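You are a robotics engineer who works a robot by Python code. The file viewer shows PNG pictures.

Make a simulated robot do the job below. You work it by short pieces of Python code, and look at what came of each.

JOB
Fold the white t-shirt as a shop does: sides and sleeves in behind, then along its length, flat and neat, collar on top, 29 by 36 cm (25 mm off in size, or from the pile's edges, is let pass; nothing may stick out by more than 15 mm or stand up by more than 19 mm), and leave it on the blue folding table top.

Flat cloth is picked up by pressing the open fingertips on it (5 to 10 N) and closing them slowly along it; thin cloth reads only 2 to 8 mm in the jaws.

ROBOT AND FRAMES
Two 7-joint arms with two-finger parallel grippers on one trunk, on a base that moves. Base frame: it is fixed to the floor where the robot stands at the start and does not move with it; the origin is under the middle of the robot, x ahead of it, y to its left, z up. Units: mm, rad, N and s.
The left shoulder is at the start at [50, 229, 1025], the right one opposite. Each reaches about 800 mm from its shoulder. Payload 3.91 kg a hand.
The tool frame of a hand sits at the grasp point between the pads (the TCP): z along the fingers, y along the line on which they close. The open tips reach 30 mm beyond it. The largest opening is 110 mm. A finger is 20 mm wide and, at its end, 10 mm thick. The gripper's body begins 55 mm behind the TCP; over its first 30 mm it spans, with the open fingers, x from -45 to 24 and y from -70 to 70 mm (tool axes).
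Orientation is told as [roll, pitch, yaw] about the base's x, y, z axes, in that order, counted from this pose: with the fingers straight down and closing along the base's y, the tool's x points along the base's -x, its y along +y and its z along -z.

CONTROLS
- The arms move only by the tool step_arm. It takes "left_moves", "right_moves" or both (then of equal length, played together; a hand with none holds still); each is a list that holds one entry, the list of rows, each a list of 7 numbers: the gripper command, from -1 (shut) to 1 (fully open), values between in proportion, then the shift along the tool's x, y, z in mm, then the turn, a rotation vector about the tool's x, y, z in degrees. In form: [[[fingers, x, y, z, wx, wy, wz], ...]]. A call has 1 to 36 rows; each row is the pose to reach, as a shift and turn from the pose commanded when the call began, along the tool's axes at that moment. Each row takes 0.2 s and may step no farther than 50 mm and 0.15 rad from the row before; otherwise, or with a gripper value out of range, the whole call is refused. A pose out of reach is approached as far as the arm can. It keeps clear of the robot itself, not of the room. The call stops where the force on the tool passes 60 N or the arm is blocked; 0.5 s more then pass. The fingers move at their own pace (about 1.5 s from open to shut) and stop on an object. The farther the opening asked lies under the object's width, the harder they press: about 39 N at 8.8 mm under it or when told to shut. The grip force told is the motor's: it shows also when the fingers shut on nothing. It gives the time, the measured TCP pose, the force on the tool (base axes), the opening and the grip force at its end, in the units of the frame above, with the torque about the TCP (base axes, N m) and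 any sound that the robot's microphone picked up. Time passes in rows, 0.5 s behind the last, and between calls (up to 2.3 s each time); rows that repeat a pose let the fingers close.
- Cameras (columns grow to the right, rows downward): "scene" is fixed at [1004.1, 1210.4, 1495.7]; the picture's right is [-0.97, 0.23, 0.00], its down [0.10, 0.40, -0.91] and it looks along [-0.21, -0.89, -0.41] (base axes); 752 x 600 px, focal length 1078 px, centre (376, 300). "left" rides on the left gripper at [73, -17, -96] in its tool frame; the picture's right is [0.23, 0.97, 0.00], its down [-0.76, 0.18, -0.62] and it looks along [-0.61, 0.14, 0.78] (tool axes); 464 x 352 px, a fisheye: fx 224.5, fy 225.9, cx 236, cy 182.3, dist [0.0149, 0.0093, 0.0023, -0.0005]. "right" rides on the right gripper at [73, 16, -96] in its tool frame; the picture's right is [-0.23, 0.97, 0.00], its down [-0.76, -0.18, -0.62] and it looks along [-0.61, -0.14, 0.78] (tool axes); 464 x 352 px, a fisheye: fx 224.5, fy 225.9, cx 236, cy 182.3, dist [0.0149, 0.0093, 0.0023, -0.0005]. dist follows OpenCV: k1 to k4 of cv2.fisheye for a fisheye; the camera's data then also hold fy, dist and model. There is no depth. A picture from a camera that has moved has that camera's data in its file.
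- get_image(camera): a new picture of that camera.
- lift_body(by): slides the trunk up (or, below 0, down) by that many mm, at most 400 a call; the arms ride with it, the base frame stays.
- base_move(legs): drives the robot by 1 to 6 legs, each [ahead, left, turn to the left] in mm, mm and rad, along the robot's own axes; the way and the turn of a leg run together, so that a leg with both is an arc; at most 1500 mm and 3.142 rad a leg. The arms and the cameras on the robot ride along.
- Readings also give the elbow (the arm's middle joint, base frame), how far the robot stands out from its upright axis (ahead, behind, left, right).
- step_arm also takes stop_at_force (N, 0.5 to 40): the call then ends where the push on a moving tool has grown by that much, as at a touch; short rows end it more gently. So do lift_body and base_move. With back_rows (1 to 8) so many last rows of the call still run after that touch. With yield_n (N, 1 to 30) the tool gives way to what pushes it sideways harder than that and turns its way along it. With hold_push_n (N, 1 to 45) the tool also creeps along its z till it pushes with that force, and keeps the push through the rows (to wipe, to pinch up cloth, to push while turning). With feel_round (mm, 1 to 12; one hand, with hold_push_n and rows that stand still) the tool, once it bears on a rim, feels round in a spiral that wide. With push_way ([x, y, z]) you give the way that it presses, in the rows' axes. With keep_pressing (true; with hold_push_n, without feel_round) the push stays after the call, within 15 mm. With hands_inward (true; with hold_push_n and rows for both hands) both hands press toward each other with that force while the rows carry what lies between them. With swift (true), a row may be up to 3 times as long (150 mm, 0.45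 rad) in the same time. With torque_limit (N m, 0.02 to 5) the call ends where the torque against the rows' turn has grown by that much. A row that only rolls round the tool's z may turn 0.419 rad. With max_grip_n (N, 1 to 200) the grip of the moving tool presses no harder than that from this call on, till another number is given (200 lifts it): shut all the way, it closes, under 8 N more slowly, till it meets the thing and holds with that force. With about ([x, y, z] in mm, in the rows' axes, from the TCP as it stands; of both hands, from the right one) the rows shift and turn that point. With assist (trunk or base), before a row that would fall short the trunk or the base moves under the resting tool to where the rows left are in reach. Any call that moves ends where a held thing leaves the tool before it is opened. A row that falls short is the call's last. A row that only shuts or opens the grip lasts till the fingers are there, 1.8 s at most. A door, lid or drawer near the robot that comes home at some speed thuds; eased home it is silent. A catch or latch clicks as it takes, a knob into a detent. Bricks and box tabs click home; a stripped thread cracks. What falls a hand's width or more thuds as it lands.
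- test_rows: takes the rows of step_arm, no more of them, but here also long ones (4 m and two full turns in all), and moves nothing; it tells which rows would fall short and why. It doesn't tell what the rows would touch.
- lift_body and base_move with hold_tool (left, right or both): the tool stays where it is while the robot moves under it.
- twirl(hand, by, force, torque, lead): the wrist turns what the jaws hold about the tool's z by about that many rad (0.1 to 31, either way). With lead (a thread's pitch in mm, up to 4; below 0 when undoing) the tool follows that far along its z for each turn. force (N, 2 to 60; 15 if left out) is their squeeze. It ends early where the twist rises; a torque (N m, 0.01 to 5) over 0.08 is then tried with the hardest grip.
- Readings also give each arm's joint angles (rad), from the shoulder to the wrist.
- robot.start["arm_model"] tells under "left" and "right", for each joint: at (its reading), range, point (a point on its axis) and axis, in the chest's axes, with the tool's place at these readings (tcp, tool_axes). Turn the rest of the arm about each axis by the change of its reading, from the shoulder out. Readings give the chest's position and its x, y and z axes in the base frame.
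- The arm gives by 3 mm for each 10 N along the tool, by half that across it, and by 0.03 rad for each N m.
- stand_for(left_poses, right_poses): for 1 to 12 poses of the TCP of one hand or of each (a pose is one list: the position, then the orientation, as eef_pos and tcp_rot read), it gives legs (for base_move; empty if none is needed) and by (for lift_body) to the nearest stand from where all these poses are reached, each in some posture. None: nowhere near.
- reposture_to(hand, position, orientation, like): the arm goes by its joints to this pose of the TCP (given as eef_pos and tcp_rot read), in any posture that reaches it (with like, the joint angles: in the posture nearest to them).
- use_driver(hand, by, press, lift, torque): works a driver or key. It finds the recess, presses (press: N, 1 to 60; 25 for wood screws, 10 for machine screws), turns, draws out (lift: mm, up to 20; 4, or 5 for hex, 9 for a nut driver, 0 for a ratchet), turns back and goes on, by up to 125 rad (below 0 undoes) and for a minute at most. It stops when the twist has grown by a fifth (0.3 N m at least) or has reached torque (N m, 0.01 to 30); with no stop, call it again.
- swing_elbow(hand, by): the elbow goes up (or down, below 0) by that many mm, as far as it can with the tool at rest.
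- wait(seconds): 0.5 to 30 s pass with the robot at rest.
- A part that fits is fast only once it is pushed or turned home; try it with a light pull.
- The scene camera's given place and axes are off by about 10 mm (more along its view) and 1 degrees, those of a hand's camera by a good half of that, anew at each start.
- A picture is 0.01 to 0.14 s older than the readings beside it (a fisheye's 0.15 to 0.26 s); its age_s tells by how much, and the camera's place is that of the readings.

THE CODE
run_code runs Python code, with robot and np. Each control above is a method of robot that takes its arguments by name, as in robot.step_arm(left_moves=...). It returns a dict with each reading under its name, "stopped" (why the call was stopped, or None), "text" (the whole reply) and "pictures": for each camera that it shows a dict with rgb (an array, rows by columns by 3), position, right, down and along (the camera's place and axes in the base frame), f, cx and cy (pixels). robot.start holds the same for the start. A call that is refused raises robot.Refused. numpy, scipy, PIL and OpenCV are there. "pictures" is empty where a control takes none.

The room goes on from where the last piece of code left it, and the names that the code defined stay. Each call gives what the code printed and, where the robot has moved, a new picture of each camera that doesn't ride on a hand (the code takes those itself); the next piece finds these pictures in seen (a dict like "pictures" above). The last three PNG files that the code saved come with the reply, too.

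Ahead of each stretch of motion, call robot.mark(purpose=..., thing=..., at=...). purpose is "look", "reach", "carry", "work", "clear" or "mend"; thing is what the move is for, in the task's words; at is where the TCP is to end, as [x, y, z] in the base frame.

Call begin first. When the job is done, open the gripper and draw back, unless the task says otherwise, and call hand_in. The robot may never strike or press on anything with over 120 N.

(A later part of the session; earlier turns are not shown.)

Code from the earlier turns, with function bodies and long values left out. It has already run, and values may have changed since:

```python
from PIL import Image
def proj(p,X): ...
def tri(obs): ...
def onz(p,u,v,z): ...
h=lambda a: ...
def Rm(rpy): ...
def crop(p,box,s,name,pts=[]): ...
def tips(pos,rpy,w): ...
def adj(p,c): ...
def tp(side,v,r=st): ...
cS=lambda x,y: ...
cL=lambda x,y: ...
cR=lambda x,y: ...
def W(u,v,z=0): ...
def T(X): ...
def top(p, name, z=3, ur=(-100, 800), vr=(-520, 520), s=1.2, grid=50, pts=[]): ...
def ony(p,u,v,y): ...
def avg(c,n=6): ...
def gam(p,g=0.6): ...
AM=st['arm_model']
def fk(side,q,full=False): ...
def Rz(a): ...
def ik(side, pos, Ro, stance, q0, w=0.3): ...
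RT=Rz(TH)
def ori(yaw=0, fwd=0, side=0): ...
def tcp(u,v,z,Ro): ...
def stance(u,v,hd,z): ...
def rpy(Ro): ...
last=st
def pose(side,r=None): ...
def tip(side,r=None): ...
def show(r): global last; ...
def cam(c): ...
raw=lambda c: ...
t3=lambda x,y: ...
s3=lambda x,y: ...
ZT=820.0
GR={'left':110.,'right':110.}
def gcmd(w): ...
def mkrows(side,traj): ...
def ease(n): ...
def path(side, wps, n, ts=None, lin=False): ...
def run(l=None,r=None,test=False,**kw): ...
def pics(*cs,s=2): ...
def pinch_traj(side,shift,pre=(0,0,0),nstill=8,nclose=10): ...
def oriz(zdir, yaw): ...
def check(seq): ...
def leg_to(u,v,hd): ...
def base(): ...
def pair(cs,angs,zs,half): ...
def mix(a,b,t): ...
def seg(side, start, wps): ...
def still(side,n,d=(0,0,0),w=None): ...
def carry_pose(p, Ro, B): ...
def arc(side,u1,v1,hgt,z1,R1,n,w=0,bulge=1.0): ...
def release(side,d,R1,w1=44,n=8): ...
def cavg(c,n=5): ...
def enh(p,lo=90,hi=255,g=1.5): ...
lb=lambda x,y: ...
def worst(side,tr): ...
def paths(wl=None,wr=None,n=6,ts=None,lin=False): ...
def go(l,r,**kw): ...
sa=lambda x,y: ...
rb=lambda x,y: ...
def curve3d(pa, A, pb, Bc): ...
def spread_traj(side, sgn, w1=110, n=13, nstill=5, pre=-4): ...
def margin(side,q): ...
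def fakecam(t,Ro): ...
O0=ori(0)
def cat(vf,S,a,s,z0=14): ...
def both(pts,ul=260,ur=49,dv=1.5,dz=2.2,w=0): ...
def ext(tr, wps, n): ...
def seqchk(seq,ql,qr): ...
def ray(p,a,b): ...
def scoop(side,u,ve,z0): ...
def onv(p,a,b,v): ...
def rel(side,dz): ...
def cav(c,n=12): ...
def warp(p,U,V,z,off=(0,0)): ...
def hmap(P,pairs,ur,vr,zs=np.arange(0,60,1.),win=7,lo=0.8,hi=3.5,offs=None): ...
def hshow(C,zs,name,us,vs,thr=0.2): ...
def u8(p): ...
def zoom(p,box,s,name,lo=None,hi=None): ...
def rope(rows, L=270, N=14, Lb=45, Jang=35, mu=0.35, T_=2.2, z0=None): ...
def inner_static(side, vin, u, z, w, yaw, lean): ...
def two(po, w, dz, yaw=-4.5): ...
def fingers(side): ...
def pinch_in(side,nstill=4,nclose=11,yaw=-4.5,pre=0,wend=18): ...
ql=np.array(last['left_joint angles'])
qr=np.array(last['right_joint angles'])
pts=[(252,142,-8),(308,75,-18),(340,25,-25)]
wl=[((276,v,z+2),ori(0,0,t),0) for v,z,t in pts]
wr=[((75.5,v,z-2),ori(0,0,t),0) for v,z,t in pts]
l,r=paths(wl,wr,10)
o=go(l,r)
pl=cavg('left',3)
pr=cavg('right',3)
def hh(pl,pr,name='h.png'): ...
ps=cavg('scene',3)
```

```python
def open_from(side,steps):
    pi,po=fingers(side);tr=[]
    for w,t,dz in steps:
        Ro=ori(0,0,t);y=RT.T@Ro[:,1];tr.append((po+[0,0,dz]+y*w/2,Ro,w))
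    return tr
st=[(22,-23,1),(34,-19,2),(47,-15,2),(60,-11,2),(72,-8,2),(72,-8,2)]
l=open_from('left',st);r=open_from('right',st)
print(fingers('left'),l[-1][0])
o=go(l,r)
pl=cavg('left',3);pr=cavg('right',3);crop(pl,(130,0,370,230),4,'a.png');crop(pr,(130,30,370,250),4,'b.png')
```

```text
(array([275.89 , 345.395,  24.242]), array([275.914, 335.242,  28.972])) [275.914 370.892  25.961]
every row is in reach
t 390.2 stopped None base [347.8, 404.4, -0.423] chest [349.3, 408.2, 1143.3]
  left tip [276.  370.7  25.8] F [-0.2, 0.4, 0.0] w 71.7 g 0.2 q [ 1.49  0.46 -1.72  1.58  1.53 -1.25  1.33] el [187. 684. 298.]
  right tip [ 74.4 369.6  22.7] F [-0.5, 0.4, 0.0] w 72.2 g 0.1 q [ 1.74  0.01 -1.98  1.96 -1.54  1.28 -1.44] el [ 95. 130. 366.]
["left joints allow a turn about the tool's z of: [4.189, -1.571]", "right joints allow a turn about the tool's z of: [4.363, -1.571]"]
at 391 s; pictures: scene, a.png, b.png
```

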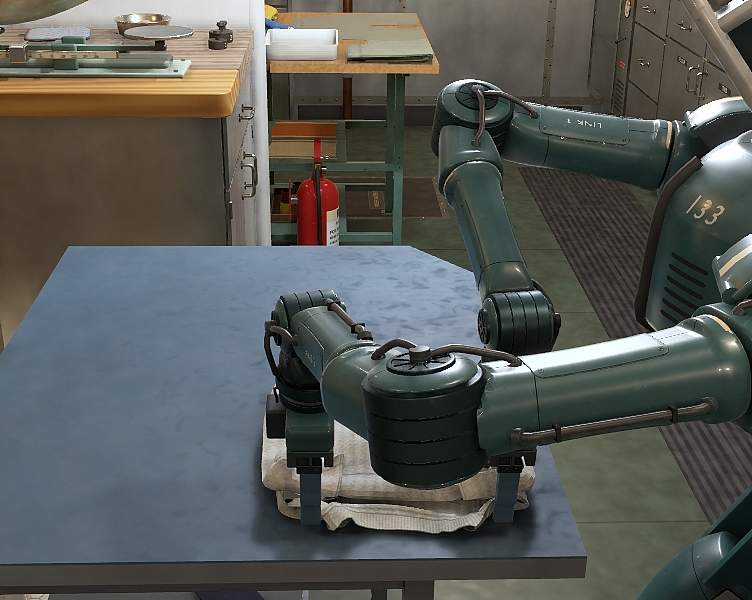

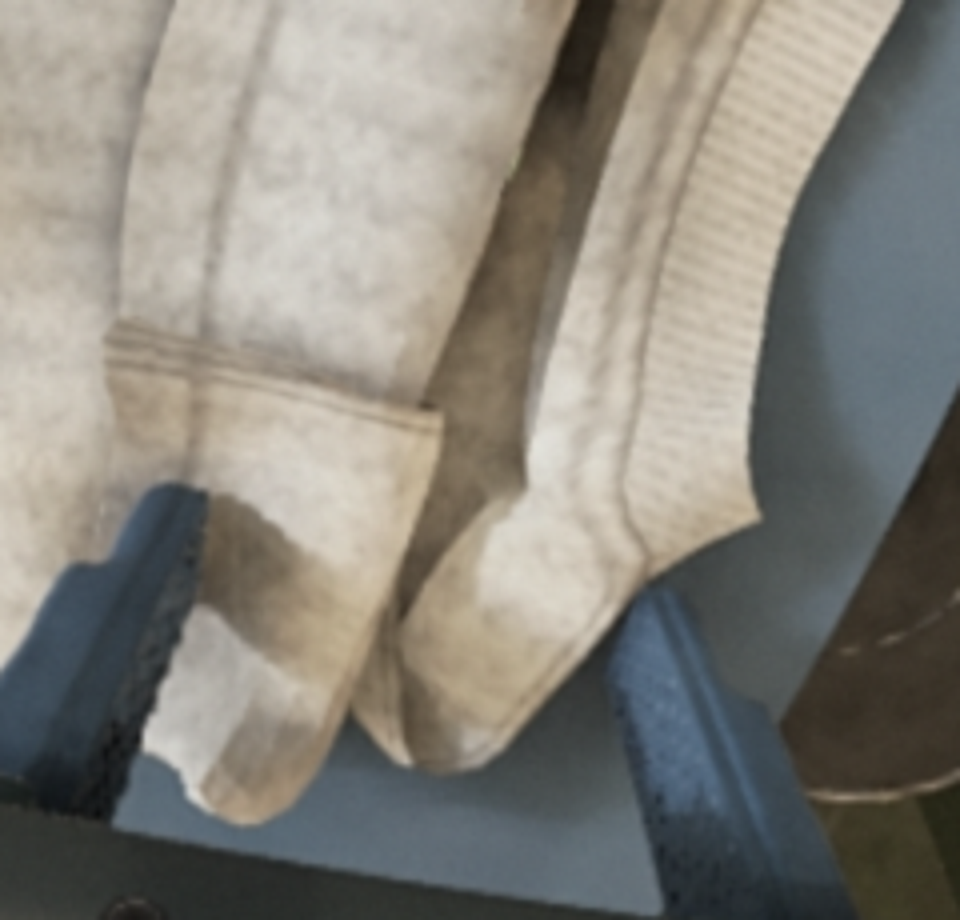

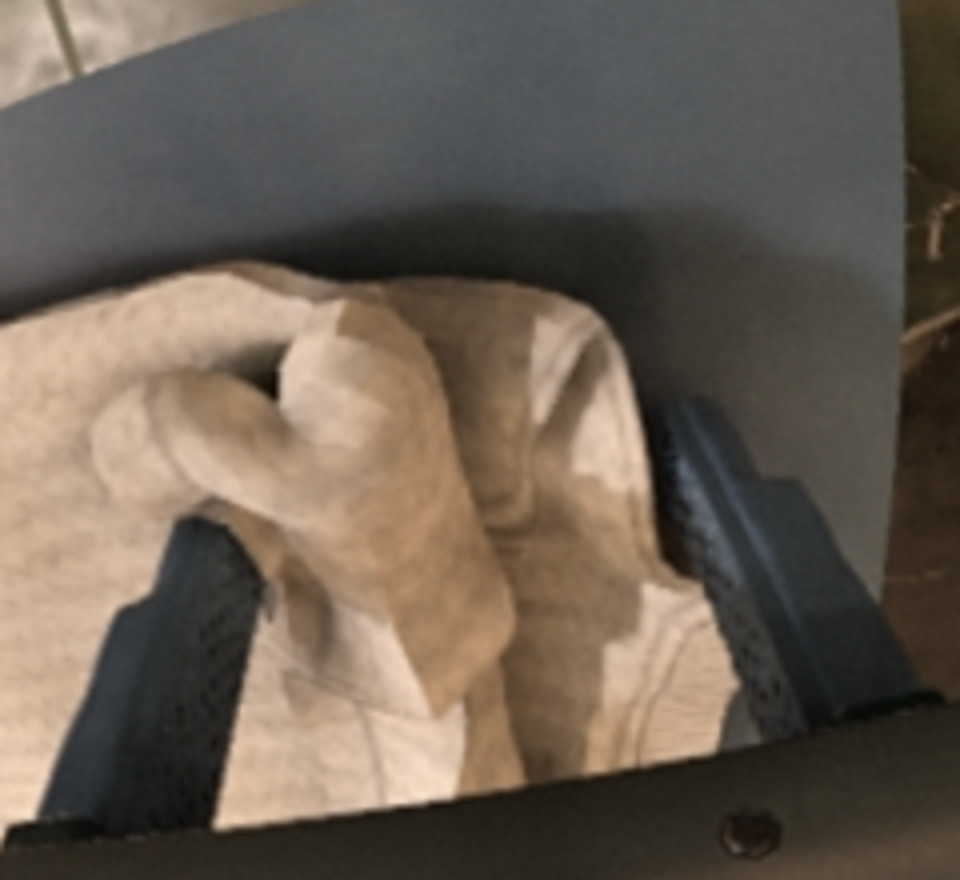

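```python
ps=cavg('scene',5);crop(ps,(250,440,400,545),6,'c.png');crop(ps,(410,440,560,545),6,'d.png')
print(fingers('left'),fingers('right'))
for nm,p,(x0,y0),pts in [('L',pl,(130,0),[(440,410),(110,330),(350,700),(400,640),(520,490),(650,570),(760,520),(470,770),(245,825)]),('R',pr,(130,30),[(510,630),(435,715),(380,300),(590,310),(660,570),(95,440),(280,400),(700,590)])]:
    for a,b in pts:
        print(nm,(a,b),[T(onz(p,x0+a/4,y0+b/4,ZT+z)).round()[:2].tolist() for z in (10,25,40,55)])
```

```text
(array([275.944, 406.183,  20.698]), array([275.993, 335.215,  30.916])) (array([ 74.508, 405.269,  17.437]), array([ 74.326, 333.847,  28.012]))
L (440, 410) [[251.0, 366.0], [247.0, 367.0], [242.0, 368.0], [237.0, 368.0]]
L (110, 330) [[251.0, 306.0], [246.0, 313.0], [241.0, 320.0], [237.0, 327.0]]
L (350, 700) [[315.0, 364.0], [304.0, 365.0], [292.0, 366.0], [281.0, 367.0]]
L (400, 640) [[298.0, 370.0], [288.0, 371.0], [279.0, 371.0], [269.0, 371.0]]
L (520, 490) [[261.0, 383.0], [255.0, 382.0], [249.0, 381.0], [243.0, 380.0]]
L (650, 570) [[268.0, 410.0], [262.0, 406.0], [255.0, 402.0], [248.0, 399.0]]
L (760, 520) [[252.0, 425.0], [247.0, 420.0], [242.0, 414.0], [237.0, 409.0]]
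L (470, 770) [[324.0, 392.0], [312.0, 390.0], [299.0, 388.0], [287.0, 386.0]]
L (245, 825) [[360.0, 346.0], [344.0, 349.0], [328.0, 352.0], [312.0, 354.0]]
R (510, 630) [[117.0, 372.0], [104.0, 376.0], [91.0, 379.0], [78.0, 382.0]]
R (435, 715) [[141.0, 351.0], [125.0, 356.0], [110.0, 362.0], [94.0, 368.0]]
R (380, 300) [[44.0, 364.0], [39.0, 368.0], [34.0, 373.0], [29.0, 377.0]]
R (590, 310) [[51.0, 398.0], [45.0, 398.0], [40.0, 399.0], [34.0, 399.0]]
R (660, 570) [[105.0, 404.0], [94.0, 404.0], [82.0, 404.0], [70.0, 404.0]]
R (95, 440) [[59.0, 300.0], [53.0, 311.0], [46.0, 323.0], [39.0, 334.0]]
R (280, 400) [[59.0, 341.0], [52.0, 348.0], [45.0, 355.0], [39.0, 361.0]]
R (700, 590) [[111.0, 412.0], [99.0, 411.0], [86.0, 410.0], [74.0, 409.0]]
at 391 s; pictures: c.png, d.png
```

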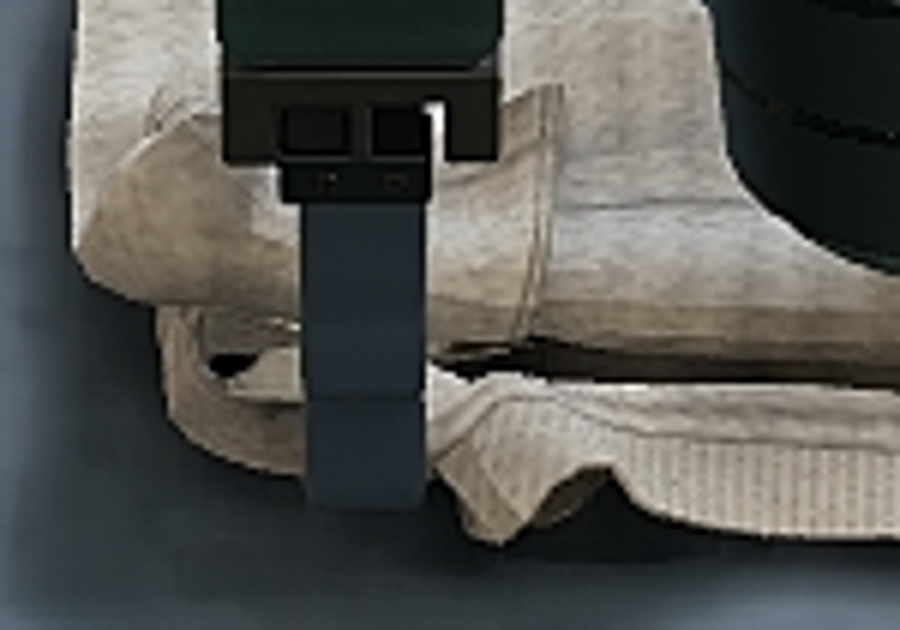

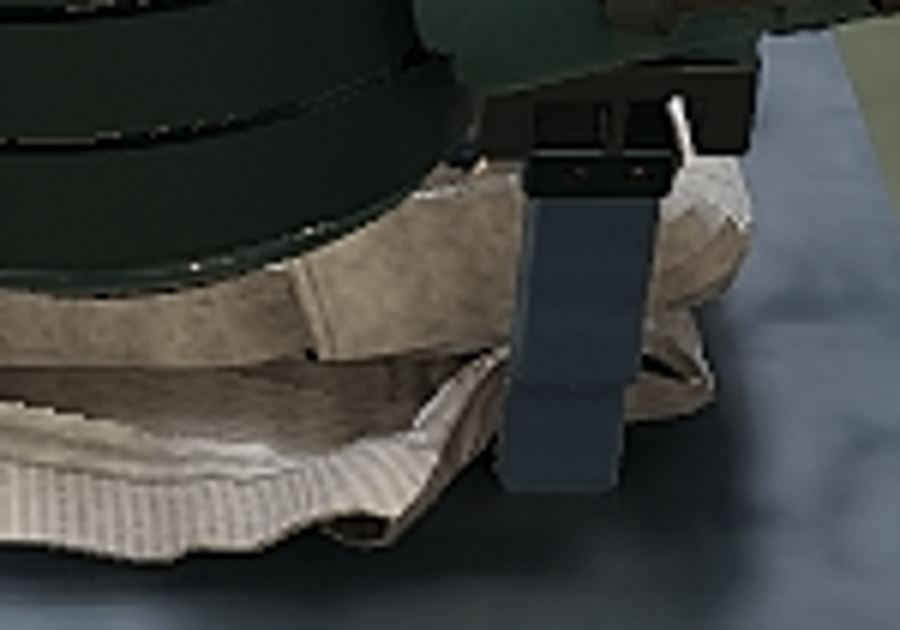

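```python
def L(a,b): return (pl,130+a/4,0+b/4)
def R_(a,b): return (pr,130+a/4,30+b/4)
def Sc(a,b): return (ps,250+a/6,440+b/6)
def Sd(a,b): return (ps,410+a/6,440+b/6)
for nm,obs in [('flap apex',[L(440,410),Sc(540,270)]),('flap apex2',[L(440,410),Sc(530,335)]),('flap hem edge',[L(110,330),Sc(555,88)]),('neck seam far',[L(650,570),Sc(440,470)]),('collar tip far',[L(760,520),Sc(495,540)]),('sh ridge',[L(520,490),Sc(490,375)]),('sh corner',[L(400,640),Sc(290,350)]),
   ('R flap apex',[R_(435,715),Sd(420,195)]),('R apex',[R_(510,630),Sd(490,172)]),('R sh corner',[R_(590,310),Sd(712,385)]),('R neck',[R_(660,570),Sd(505,350)]),('R side apex',[R_(340,305),Sd(750,222)])]:
    X,e=tri(obs);print(nm,T(X).round(),np.round(e,1).tolist())
for b in (200,240,270,300,335,350,375): print(b,onv(ps,*Sc(470,b)[1:],366),onv(ps,*Sc(470,b)[1:],385))
for b in (172,250,300,350): print(b,onv(ps,*Sd(490,b)[1:],378),onv(ps,*Sd(490,b)[1:],403))
```

```text
flap apex [244. 367.  37.] [[-1.5, 2.7], [1.5, 0.6]]
flap apex2 [248. 367.  24.] [[-0.3, 0.6], [0.4, 0.2]]
flap hem edge [241. 322.  46.] [[-1.6, 2.8], [1.4, 0.7]]
neck seam far [263. 407.  23.] [[-0.5, 0.8], [0.5, 0.2]]
collar tip far [252. 422.  19.] [[-1.8, 3.1], [2.2, 0.7]]
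sh ridge [255. 382.  26.] [[-0.0, 0.0], [0.0, 0.0]]
sh corner [290. 370.  23.] [[-0.5, 0.8], [0.5, 0.4]]
R flap apex [ 97. 367.  51.] [[0.6, -1.0], [-0.4, -0.6]]
R apex [ 83. 379.  57.] [[-4.5, 9.2], [3.4, 4.4]]
R sh corner [ 46. 397.  29.] [[-1.1, 3.8], [1.9, 1.1]]
R neck [ 84. 403.  40.] [[-1.5, 3.3], [1.5, 1.5]]
R side apex [ 35. 366.  42.] [[-1.3, 4.3], [1.8, 1.3]]
200 [258.3 366.   51.8] [258.1 385.   64.2]
240 [258.4 366.   43.5] [258.2 385.   56. ]
270 [258.4 366.   37.2] [258.3 385.   49.8]
300 [258.5 366.   30.8] [258.3 385.   43.6]
335 [258.6 366.   23.4] [258.4 385.   36.4]
350 [258.6 366.   20.2] [258.4 385.   33.2]
375 [258.7 366.   14.9] [258.5 385.   28. ]
172 [ 86.3 378.   62.1] [ 90.6 403.   78.3]
250 [ 85.5 378.   45.9] [ 89.8 403.   62.5]
300 [ 85.  378.   35.4] [ 89.3 403.   52.3]
350 [ 84.4 378.   24.8] [ 88.7 403.   42. ]
at 391 s; pictures: none, as the robot has not moved
```

```python
def fp(po,pi,wcmd=None):
    # row from the two fingers' inner tip edges (po: -y finger, pi: +y finger)
    po=np.array(po,float);pi=np.array(pi,float);d=pi-po;w=np.linalg.norm(d)
    yaw=np.degrees(np.arctan2(-d[0],d[1]));lean=np.degrees(np.arcsin(d[2]/w))
    return ((po+pi)/2,ori(yaw,0,lean),w if wcmd is None else wcmd)
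zl,zr=3,-1.5
l=[fp((276,335,zo+zl),(276,v,z+zl)) for zo,v,z in [(28,407,26),(28,406,34),(28,398,35),(28,388,34),(28,378,31),(28.5,369,28),(29,361,27),(30,353,27)]]
r=[fp((74.4,334,zo+zr),(74.4,v,z+zr)) for zo,v,z in [(29.5,409,28),(30,408,38),(31,403,47),(31,391,42),(31,381,33),(30,372,28),(30,363,26.5),(30.5,354,26.5)]]
for tr in (l,r):
    c,Ro,w=tr[-1];y=RT.T@Ro[:,1];tr+=[(c-y*4,Ro,0)]*4
print(worst('left',l),worst('right',r))
robot.mark(purpose='mend',thing='white t-shirt: take the hem alone to open the lower half',at=tcp(276,340,31,ori(0,0,-10)).tolist())
o=go(l,r,max_grip_n=20)
pl=cavg('left',3);pr=cavg('right',3);crop(pl,(130,0,370,230),4,'a.png');crop(pr,(130,30,370,250),4,'b.png')
ps=cavg('scene',3);crop(ps,(240,420,570,545),4,'c.png')
```

```text
0.79546803218136 1.021457733064216
every row is in reach
t 393.8 stopped None base [347.8, 404.4, -0.423] chest [349.3, 408.3, 1142.9]
  left tip [275.8 339.2  32.1] F [-0.2, 0.8, 0.6] w 10.4 g 1.6 q [ 1.5   0.38 -1.7   1.51  1.55 -1.25  1.34] el [190. 660. 298.]
  right tip [ 74.5 340.5  26.7] F [-0.3, 0.9, 0.2] w 15.7 g 0.7 q [ 1.76  0.07 -1.99  2.02 -1.55  1.32 -1.44] el [ 91. 112. 372.]
["left joints allow a turn about the tool's z of: [4.189, -1.571]", "right joints allow a turn about the tool's z of: [4.363, -1.396]"]
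at 394 s; pictures: scene, a.png, b.png, c.png
```

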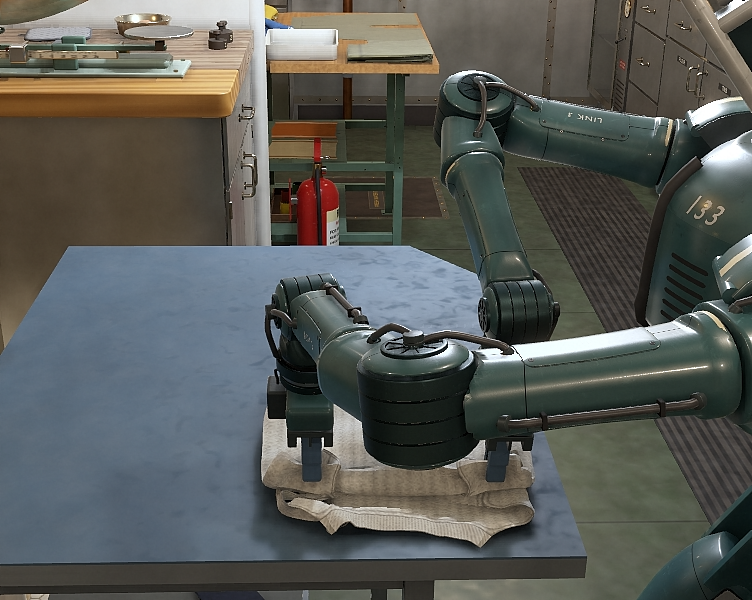

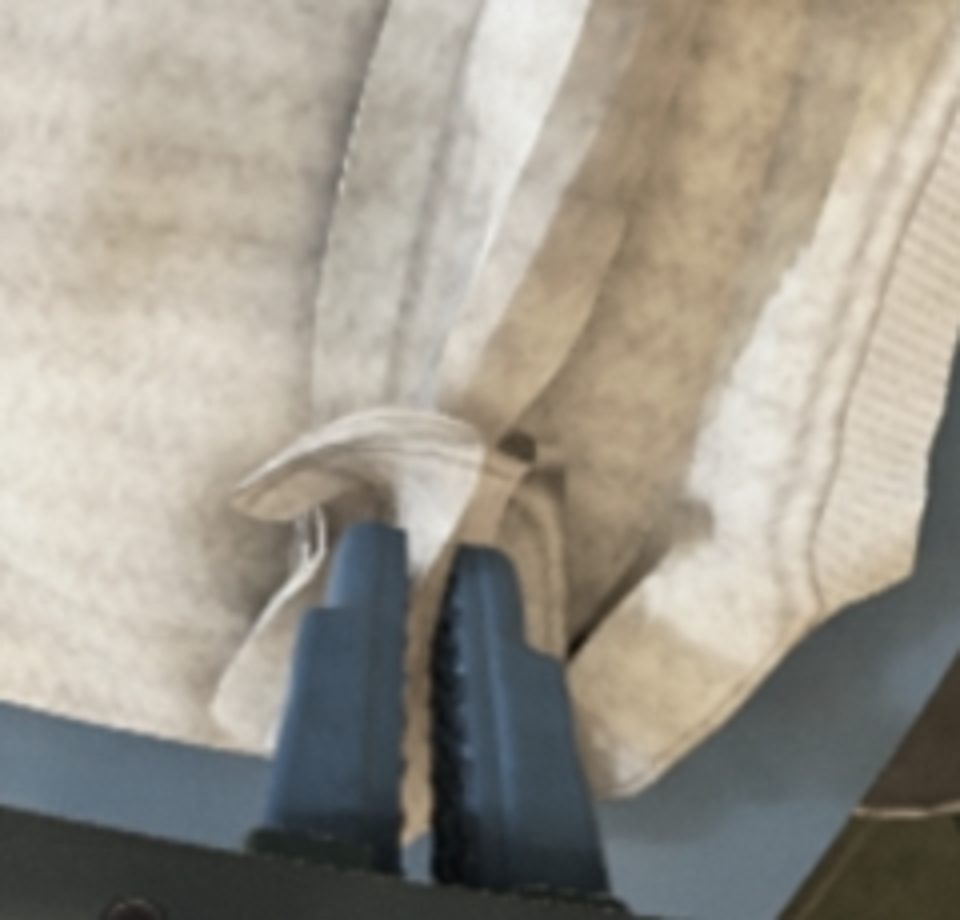

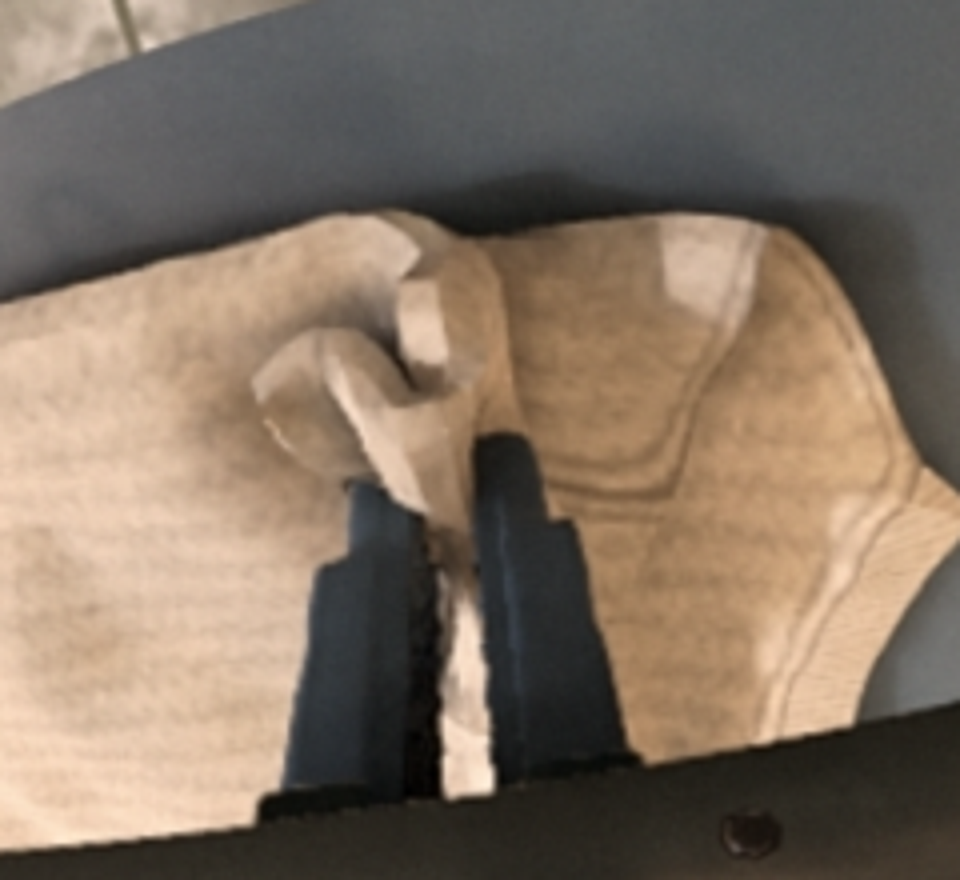

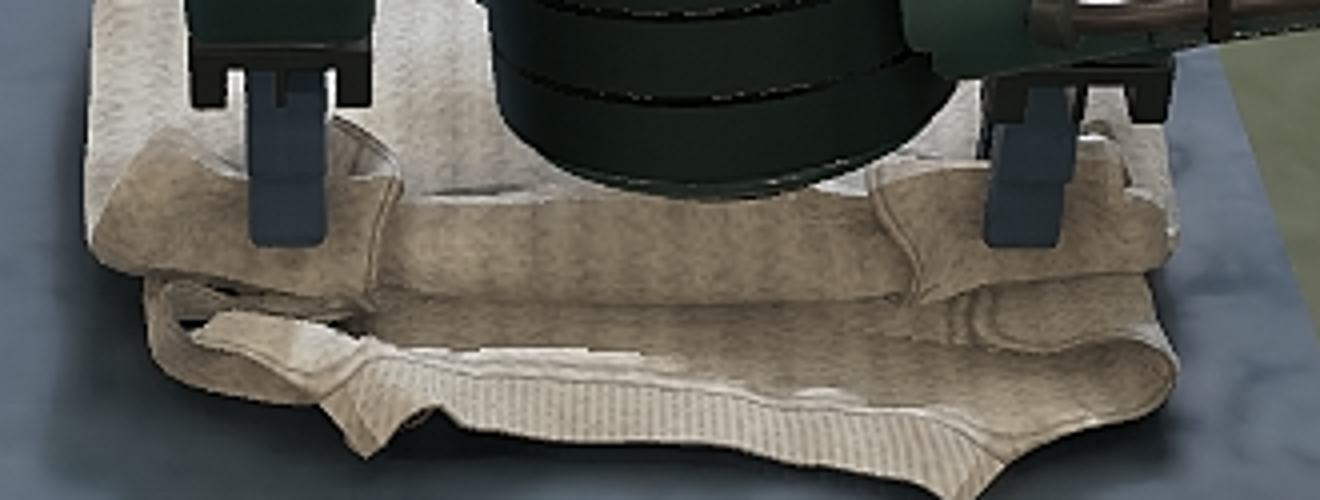

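```python
for a in (290,450,475): 
    col=ps['rgb'][0:0]
print(onz(ps,475,374,ZT+22) is not None, T(onz(ps,475,374.5,ZT+22)).round())
robot.mark(purpose='mend',thing='white t-shirt: open the hem half again',at=tcp(276,-160,20,O0).tolist())
l0=[(tip('left'),pose('left')[1],0)]*2;r0=[(tip('right'),pose('right')[1],0)]*2
pts=[(325,95,-10),(290,160,-8),(238,208,-4)]
wl=[((276,v,z+2),ori(0,0,t),0) for v,z,t in pts];wr=[((74.5,v,z-2),ori(0,0,t),0) for v,z,t in pts]
l,r=paths(wl,wr,9)
o=go(l0+l,r0+r)
pl=cavg('left',3);pr=cavg('right',3);hh(pl,pr)
```

```text
True [67. 92. 22.]
every row is in reach
t 397.1 stopped None base [347.8, 404.4, -0.422] chest [349.5, 408.3, 1142.9]
  left tip [276.3 238.2 210. ] F [-0.5, 0.6, -0.1] w 6.2 g 29.1 q [ 1.78 -0.04 -1.55  1.02  1.76 -1.63  1.28] el [172. 532. 389.]
  right tip [ 75.3 238.3 207.1] F [0.0, 0.9, -0.2] w 7.6 g 20.2 q [ 2.07  0.62 -1.7   2.2  -1.16  1.54 -1.82] el [-15. -33. 447.]
["left joints allow a turn about the tool's z of: [4.189, -1.745]", "right joints allow a turn about the tool's z of: [5.411, -1.222]"]
at 398 s; pictures: scene, h.png
```

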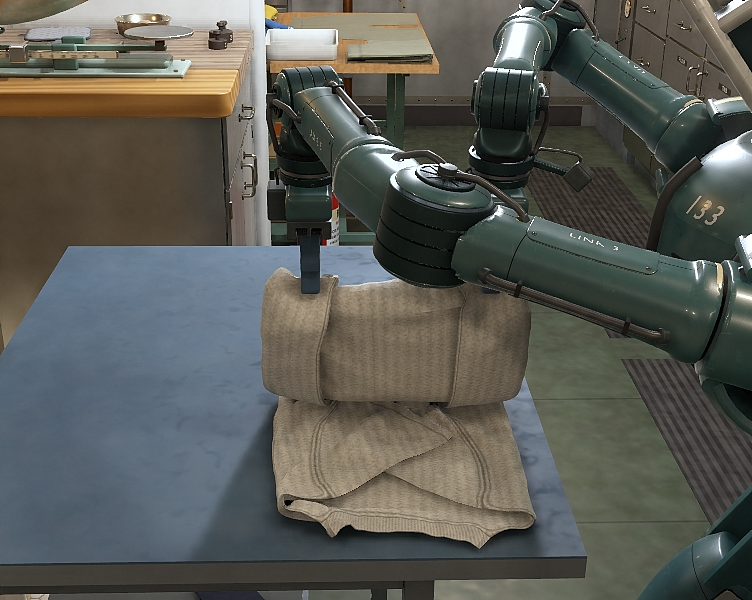

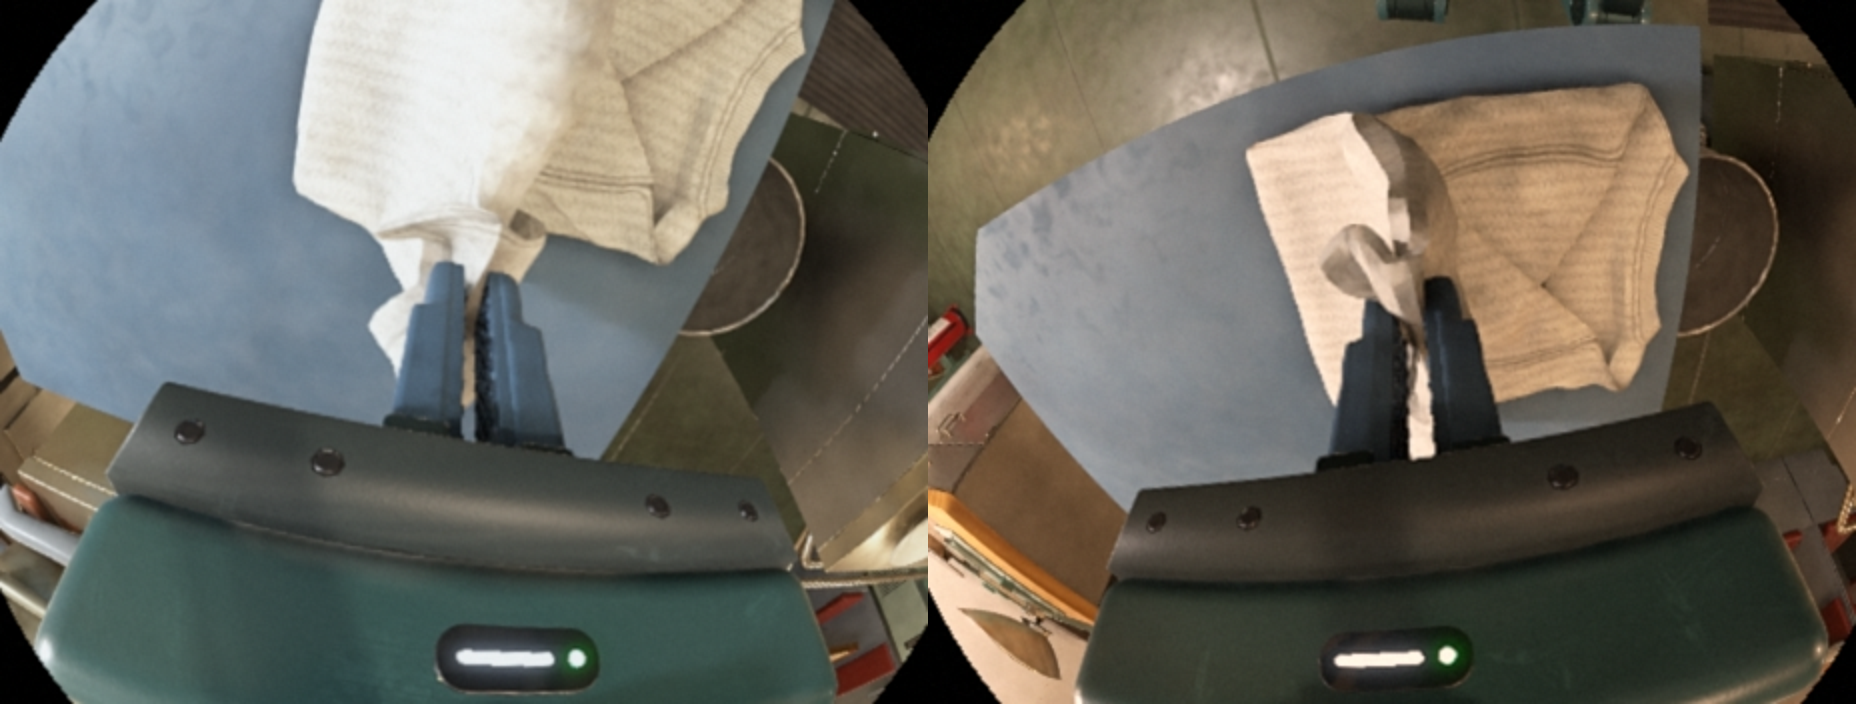

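```python
o=robot.base_move(legs=[leg_to(-212,135,-12)]);show(o)
o=robot.base_move(legs=[leg_to(-200,5,-14)],hold_tool='both');show(o)
ps=cavg('scene',3);pr=cavg('right',3);Image.fromarray(pr['rgb']).resize((928,704),Image.BICUBIC).save('a.png')
top(ps,'t.png',z=8,ur=(-30,400),vr=(-300,480),s=1.6)
```

```text
t 400.6 stopped None base [294.5, 146.6, -0.42] chest [294.2, 144.8, 1142.9]
  left tip [277.7 -33.2 210. ] F [-0.2, 0.7, -0.2] w 6.2 g 29.2 q [ 1.78 -0.04 -1.54  1.02  1.77 -1.63  1.28] el [174. 261. 388.]
  right tip [ 76.8 -32.7 206.9] F [-0.2, 0.4, -0.1] w 7.6 g 21.2 q [ 2.07  0.62 -1.7   2.2  -1.17  1.55 -1.82] el [ -15. -303.  447.]
t 404.6 stopped None base [272.7, 6.5, -0.47] chest [272.2, 7.2, 1142.8]
  left tip [276.6 -33.6 209.9] F [-0.5, 0.6, -0.4] w 6.2 g 29.4 q [ 1.78  0.49 -1.52  1.6   1.78 -1.65  1.38] el [203. 268. 383.]
  right tip [ 76.1 -33.7 206.4] F [0.0, 0.7, 0.0] w 7.6 g 20.7 q [ 2.06  0.11 -1.62  1.97 -1.12  1.47 -1.59] el [  52. -314.  469.]
at 405 s; pictures: scene, a.png, t.png
```

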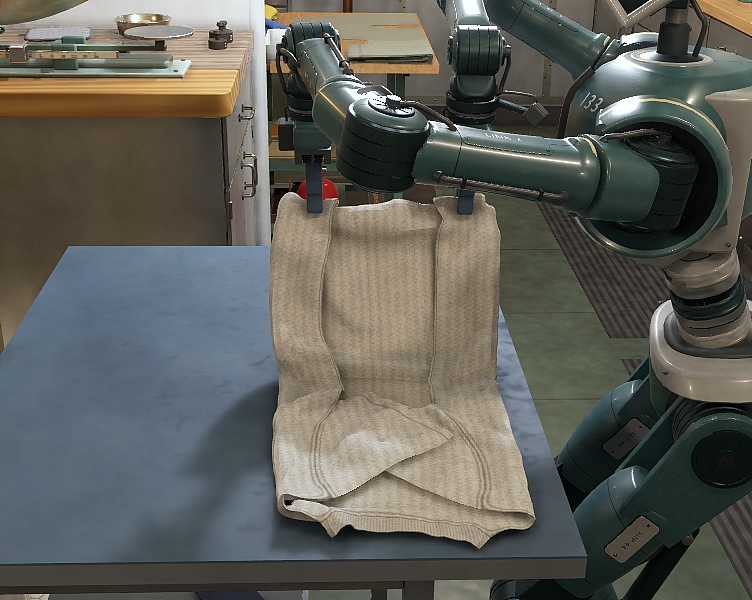

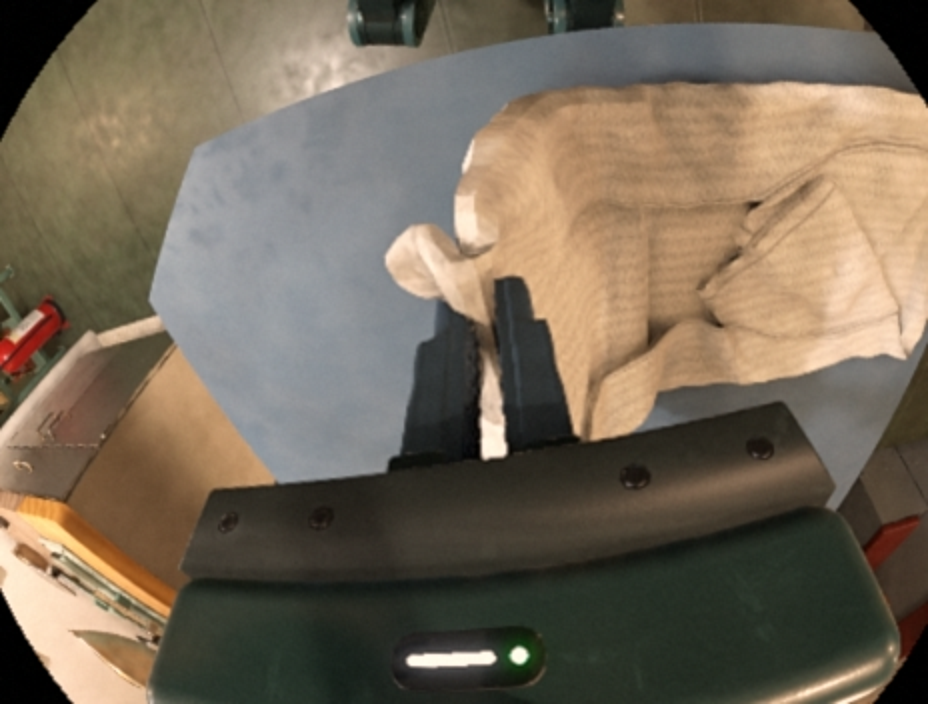

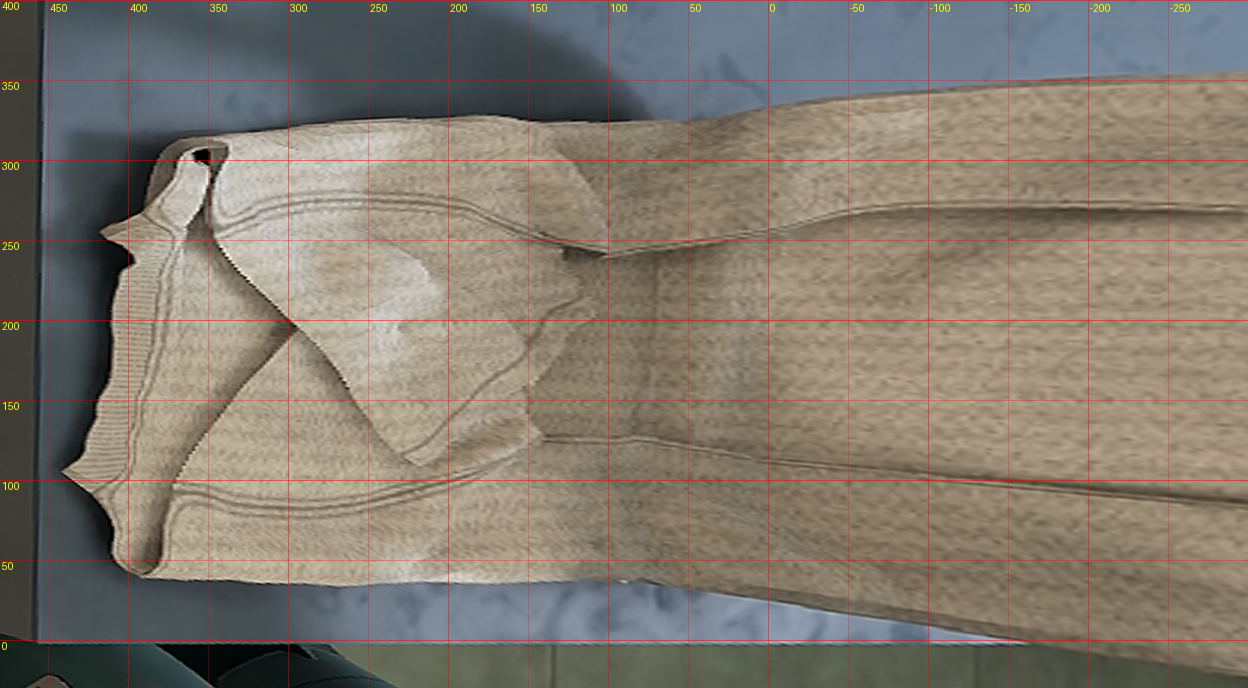

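```python
pts=[(-105,140,0),(-155,65,2),(-178,11,3)]
wl=[((276.5,v,z+3),ori(0,0,t),0) for v,z,t in pts];wr=[((76,v,z-1.5),ori(0,0,t),0) for v,z,t in pts]
l,r=paths(wl,wr,10)
o=go(l,r)
ps=cavg('scene',5);pr=cavg('right',3);pl=cavg('left',3);hh(pl,pr)
top(ps,'t.png',z=8,ur=(-30,400),vr=(-300,480),s=1.8)
```

```text
every row is in reach
t 406.9 stopped None base [272.6, 6.4, -0.47] chest [271.4, 7.6, 1143.4]
  left tip [ 276.2 -178.7   17.7] F [-0.5, 1.6, 8.1] w 6.2 g 29.2 q [ 1.47 -0.09 -1.72  0.99  1.54 -1.45  1.34] el [188.  92. 288.]
  right tip [  75.4 -177.3   10.9] F [-0.1, 1.3, 3.1] w 7.6 g 20.8 q [ 1.7   0.62 -2.06  2.23 -1.73  1.13 -1.77] el [   3. -456.  347.]
["left joints allow a turn about the tool's z of: [4.189, -1.571]", "right joints allow a turn about the tool's z of: [4.887, -1.222]"]
at 407 s; pictures: scene, h.png, t.png
```

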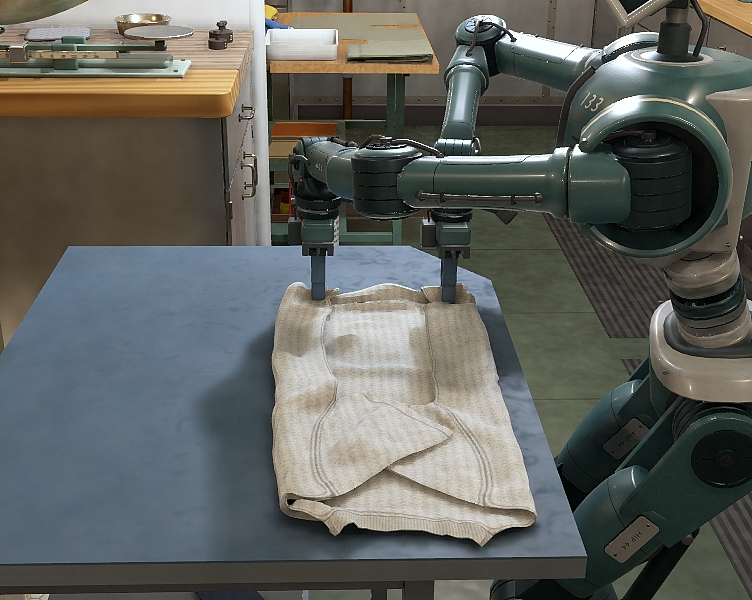

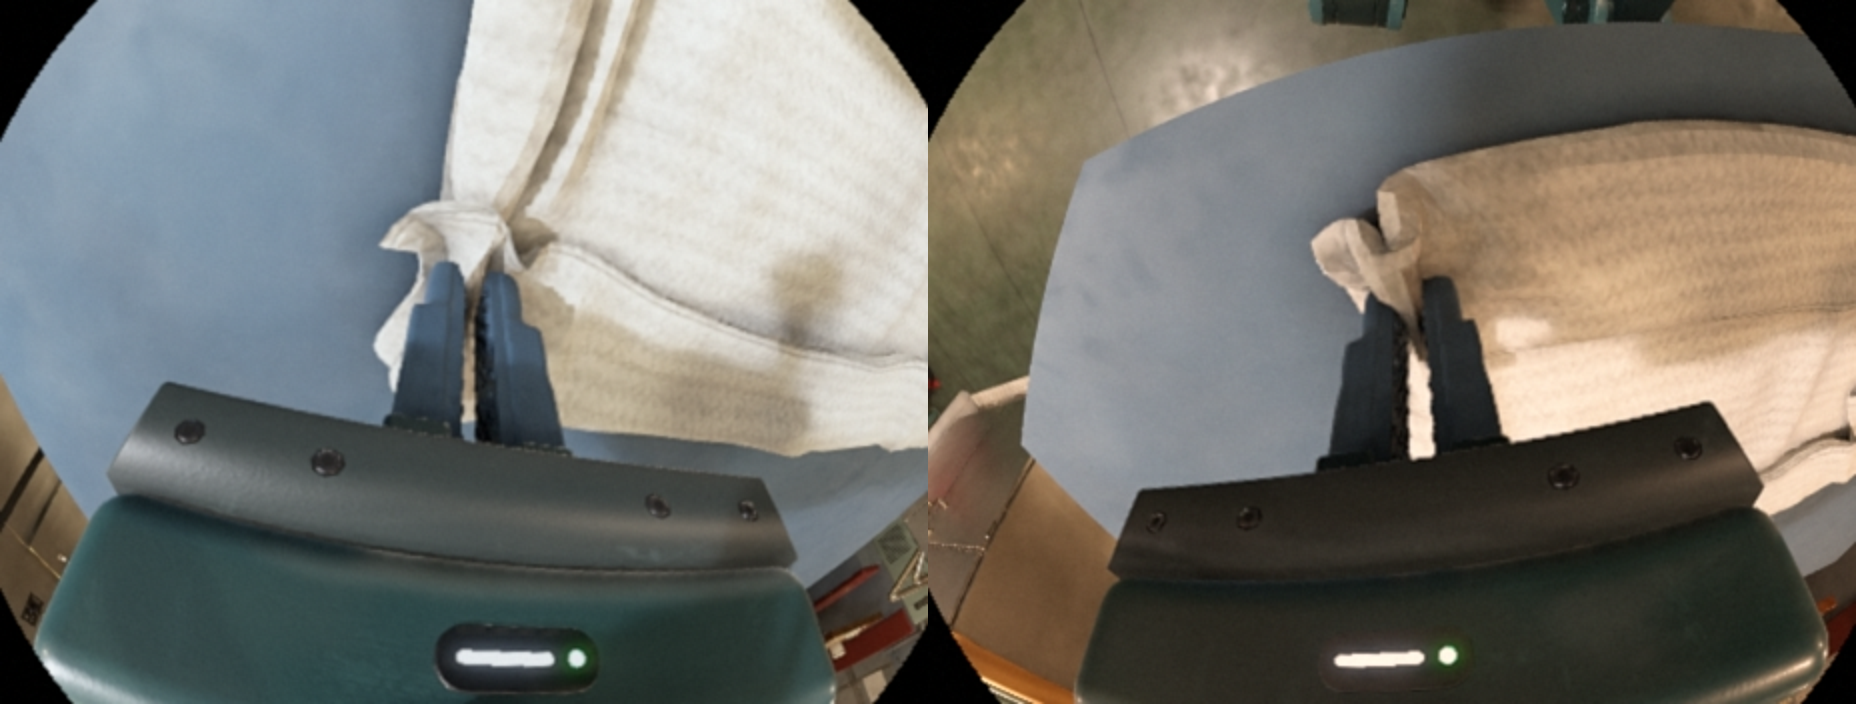

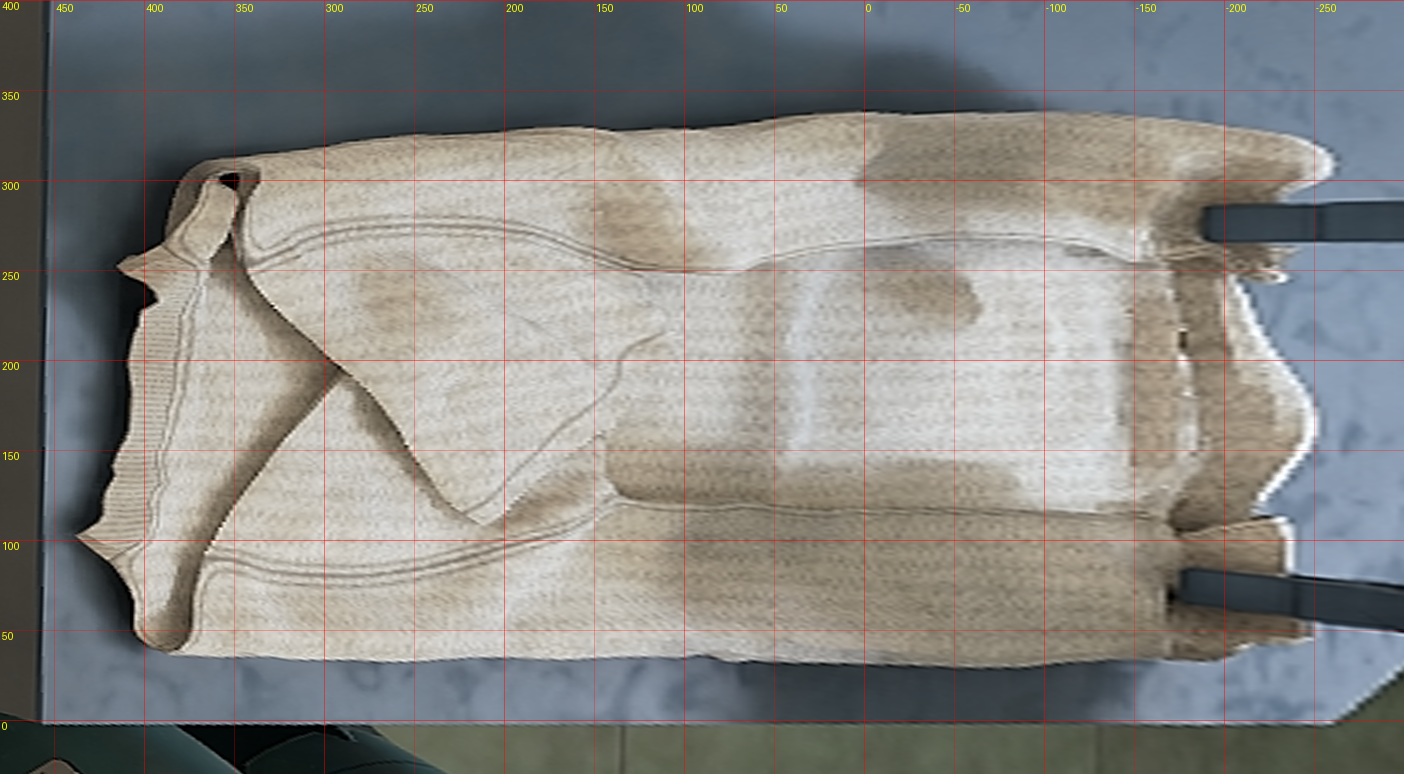

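```python
import linecache
ks=[k for k in linecache.cache if k.startswith('<') ]
print(len(ks),ks[:5],ks[-3:])
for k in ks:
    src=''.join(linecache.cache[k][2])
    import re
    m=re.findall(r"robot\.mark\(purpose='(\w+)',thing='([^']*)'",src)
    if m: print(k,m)
```

```text
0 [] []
at 407 s; pictures: none, as the robot has not moved
```

```python
robot.mark(purpose='mend',thing='white t-shirt: draw the hem taut and spread its ends',at=tcp(276,-245,9,O0).tolist())
Rs_=ori(0,0,3)
l=[((276.5,v,z+3),Rs_,0) for v,z in [(-181,20),(-190,24),(-201,22),(-208,16),(-210,12)]]
r=[((76,v,z-1.5),Rs_,0) for v,z in [(-179,18),(-186,22),(-195,20),(-200,15),(-202,12)]]
o=go(l,r)
ps=cavg('scene',5);pr=cavg('right',3);pl=cavg('left',3);hh(pl,pr)
top(ps,'t.png',z=8,ur=(-30,400),vr=(-300,480),s=1.8)
```

```text
every row is in reach
t 408.3 stopped None base [272.6, 6.4, -0.47] chest [271.6, 8.0, 1143.2]
  left tip [ 276.1 -208.8   15.5] F [-0.8, 2.9, 9.1] w 6.7 g 22.4 q [ 1.44 -0.23 -1.7   0.77  1.54 -1.47  1.26] el [167.  54. 283.]
  right tip [  76.3 -202.    10.5] F [0.3, 1.5, 4.4] w 7.6 g 21.0 q [ 1.71  0.71 -2.08  2.24 -1.74  1.13 -1.85] el [ -17. -474.  348.]
["left joints allow a turn about the tool's z of: [4.189, -1.745]", "right joints allow a turn about the tool's z of: [4.887, -1.222]"]
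at 409 s; pictures: scene, h.png, t.png
```

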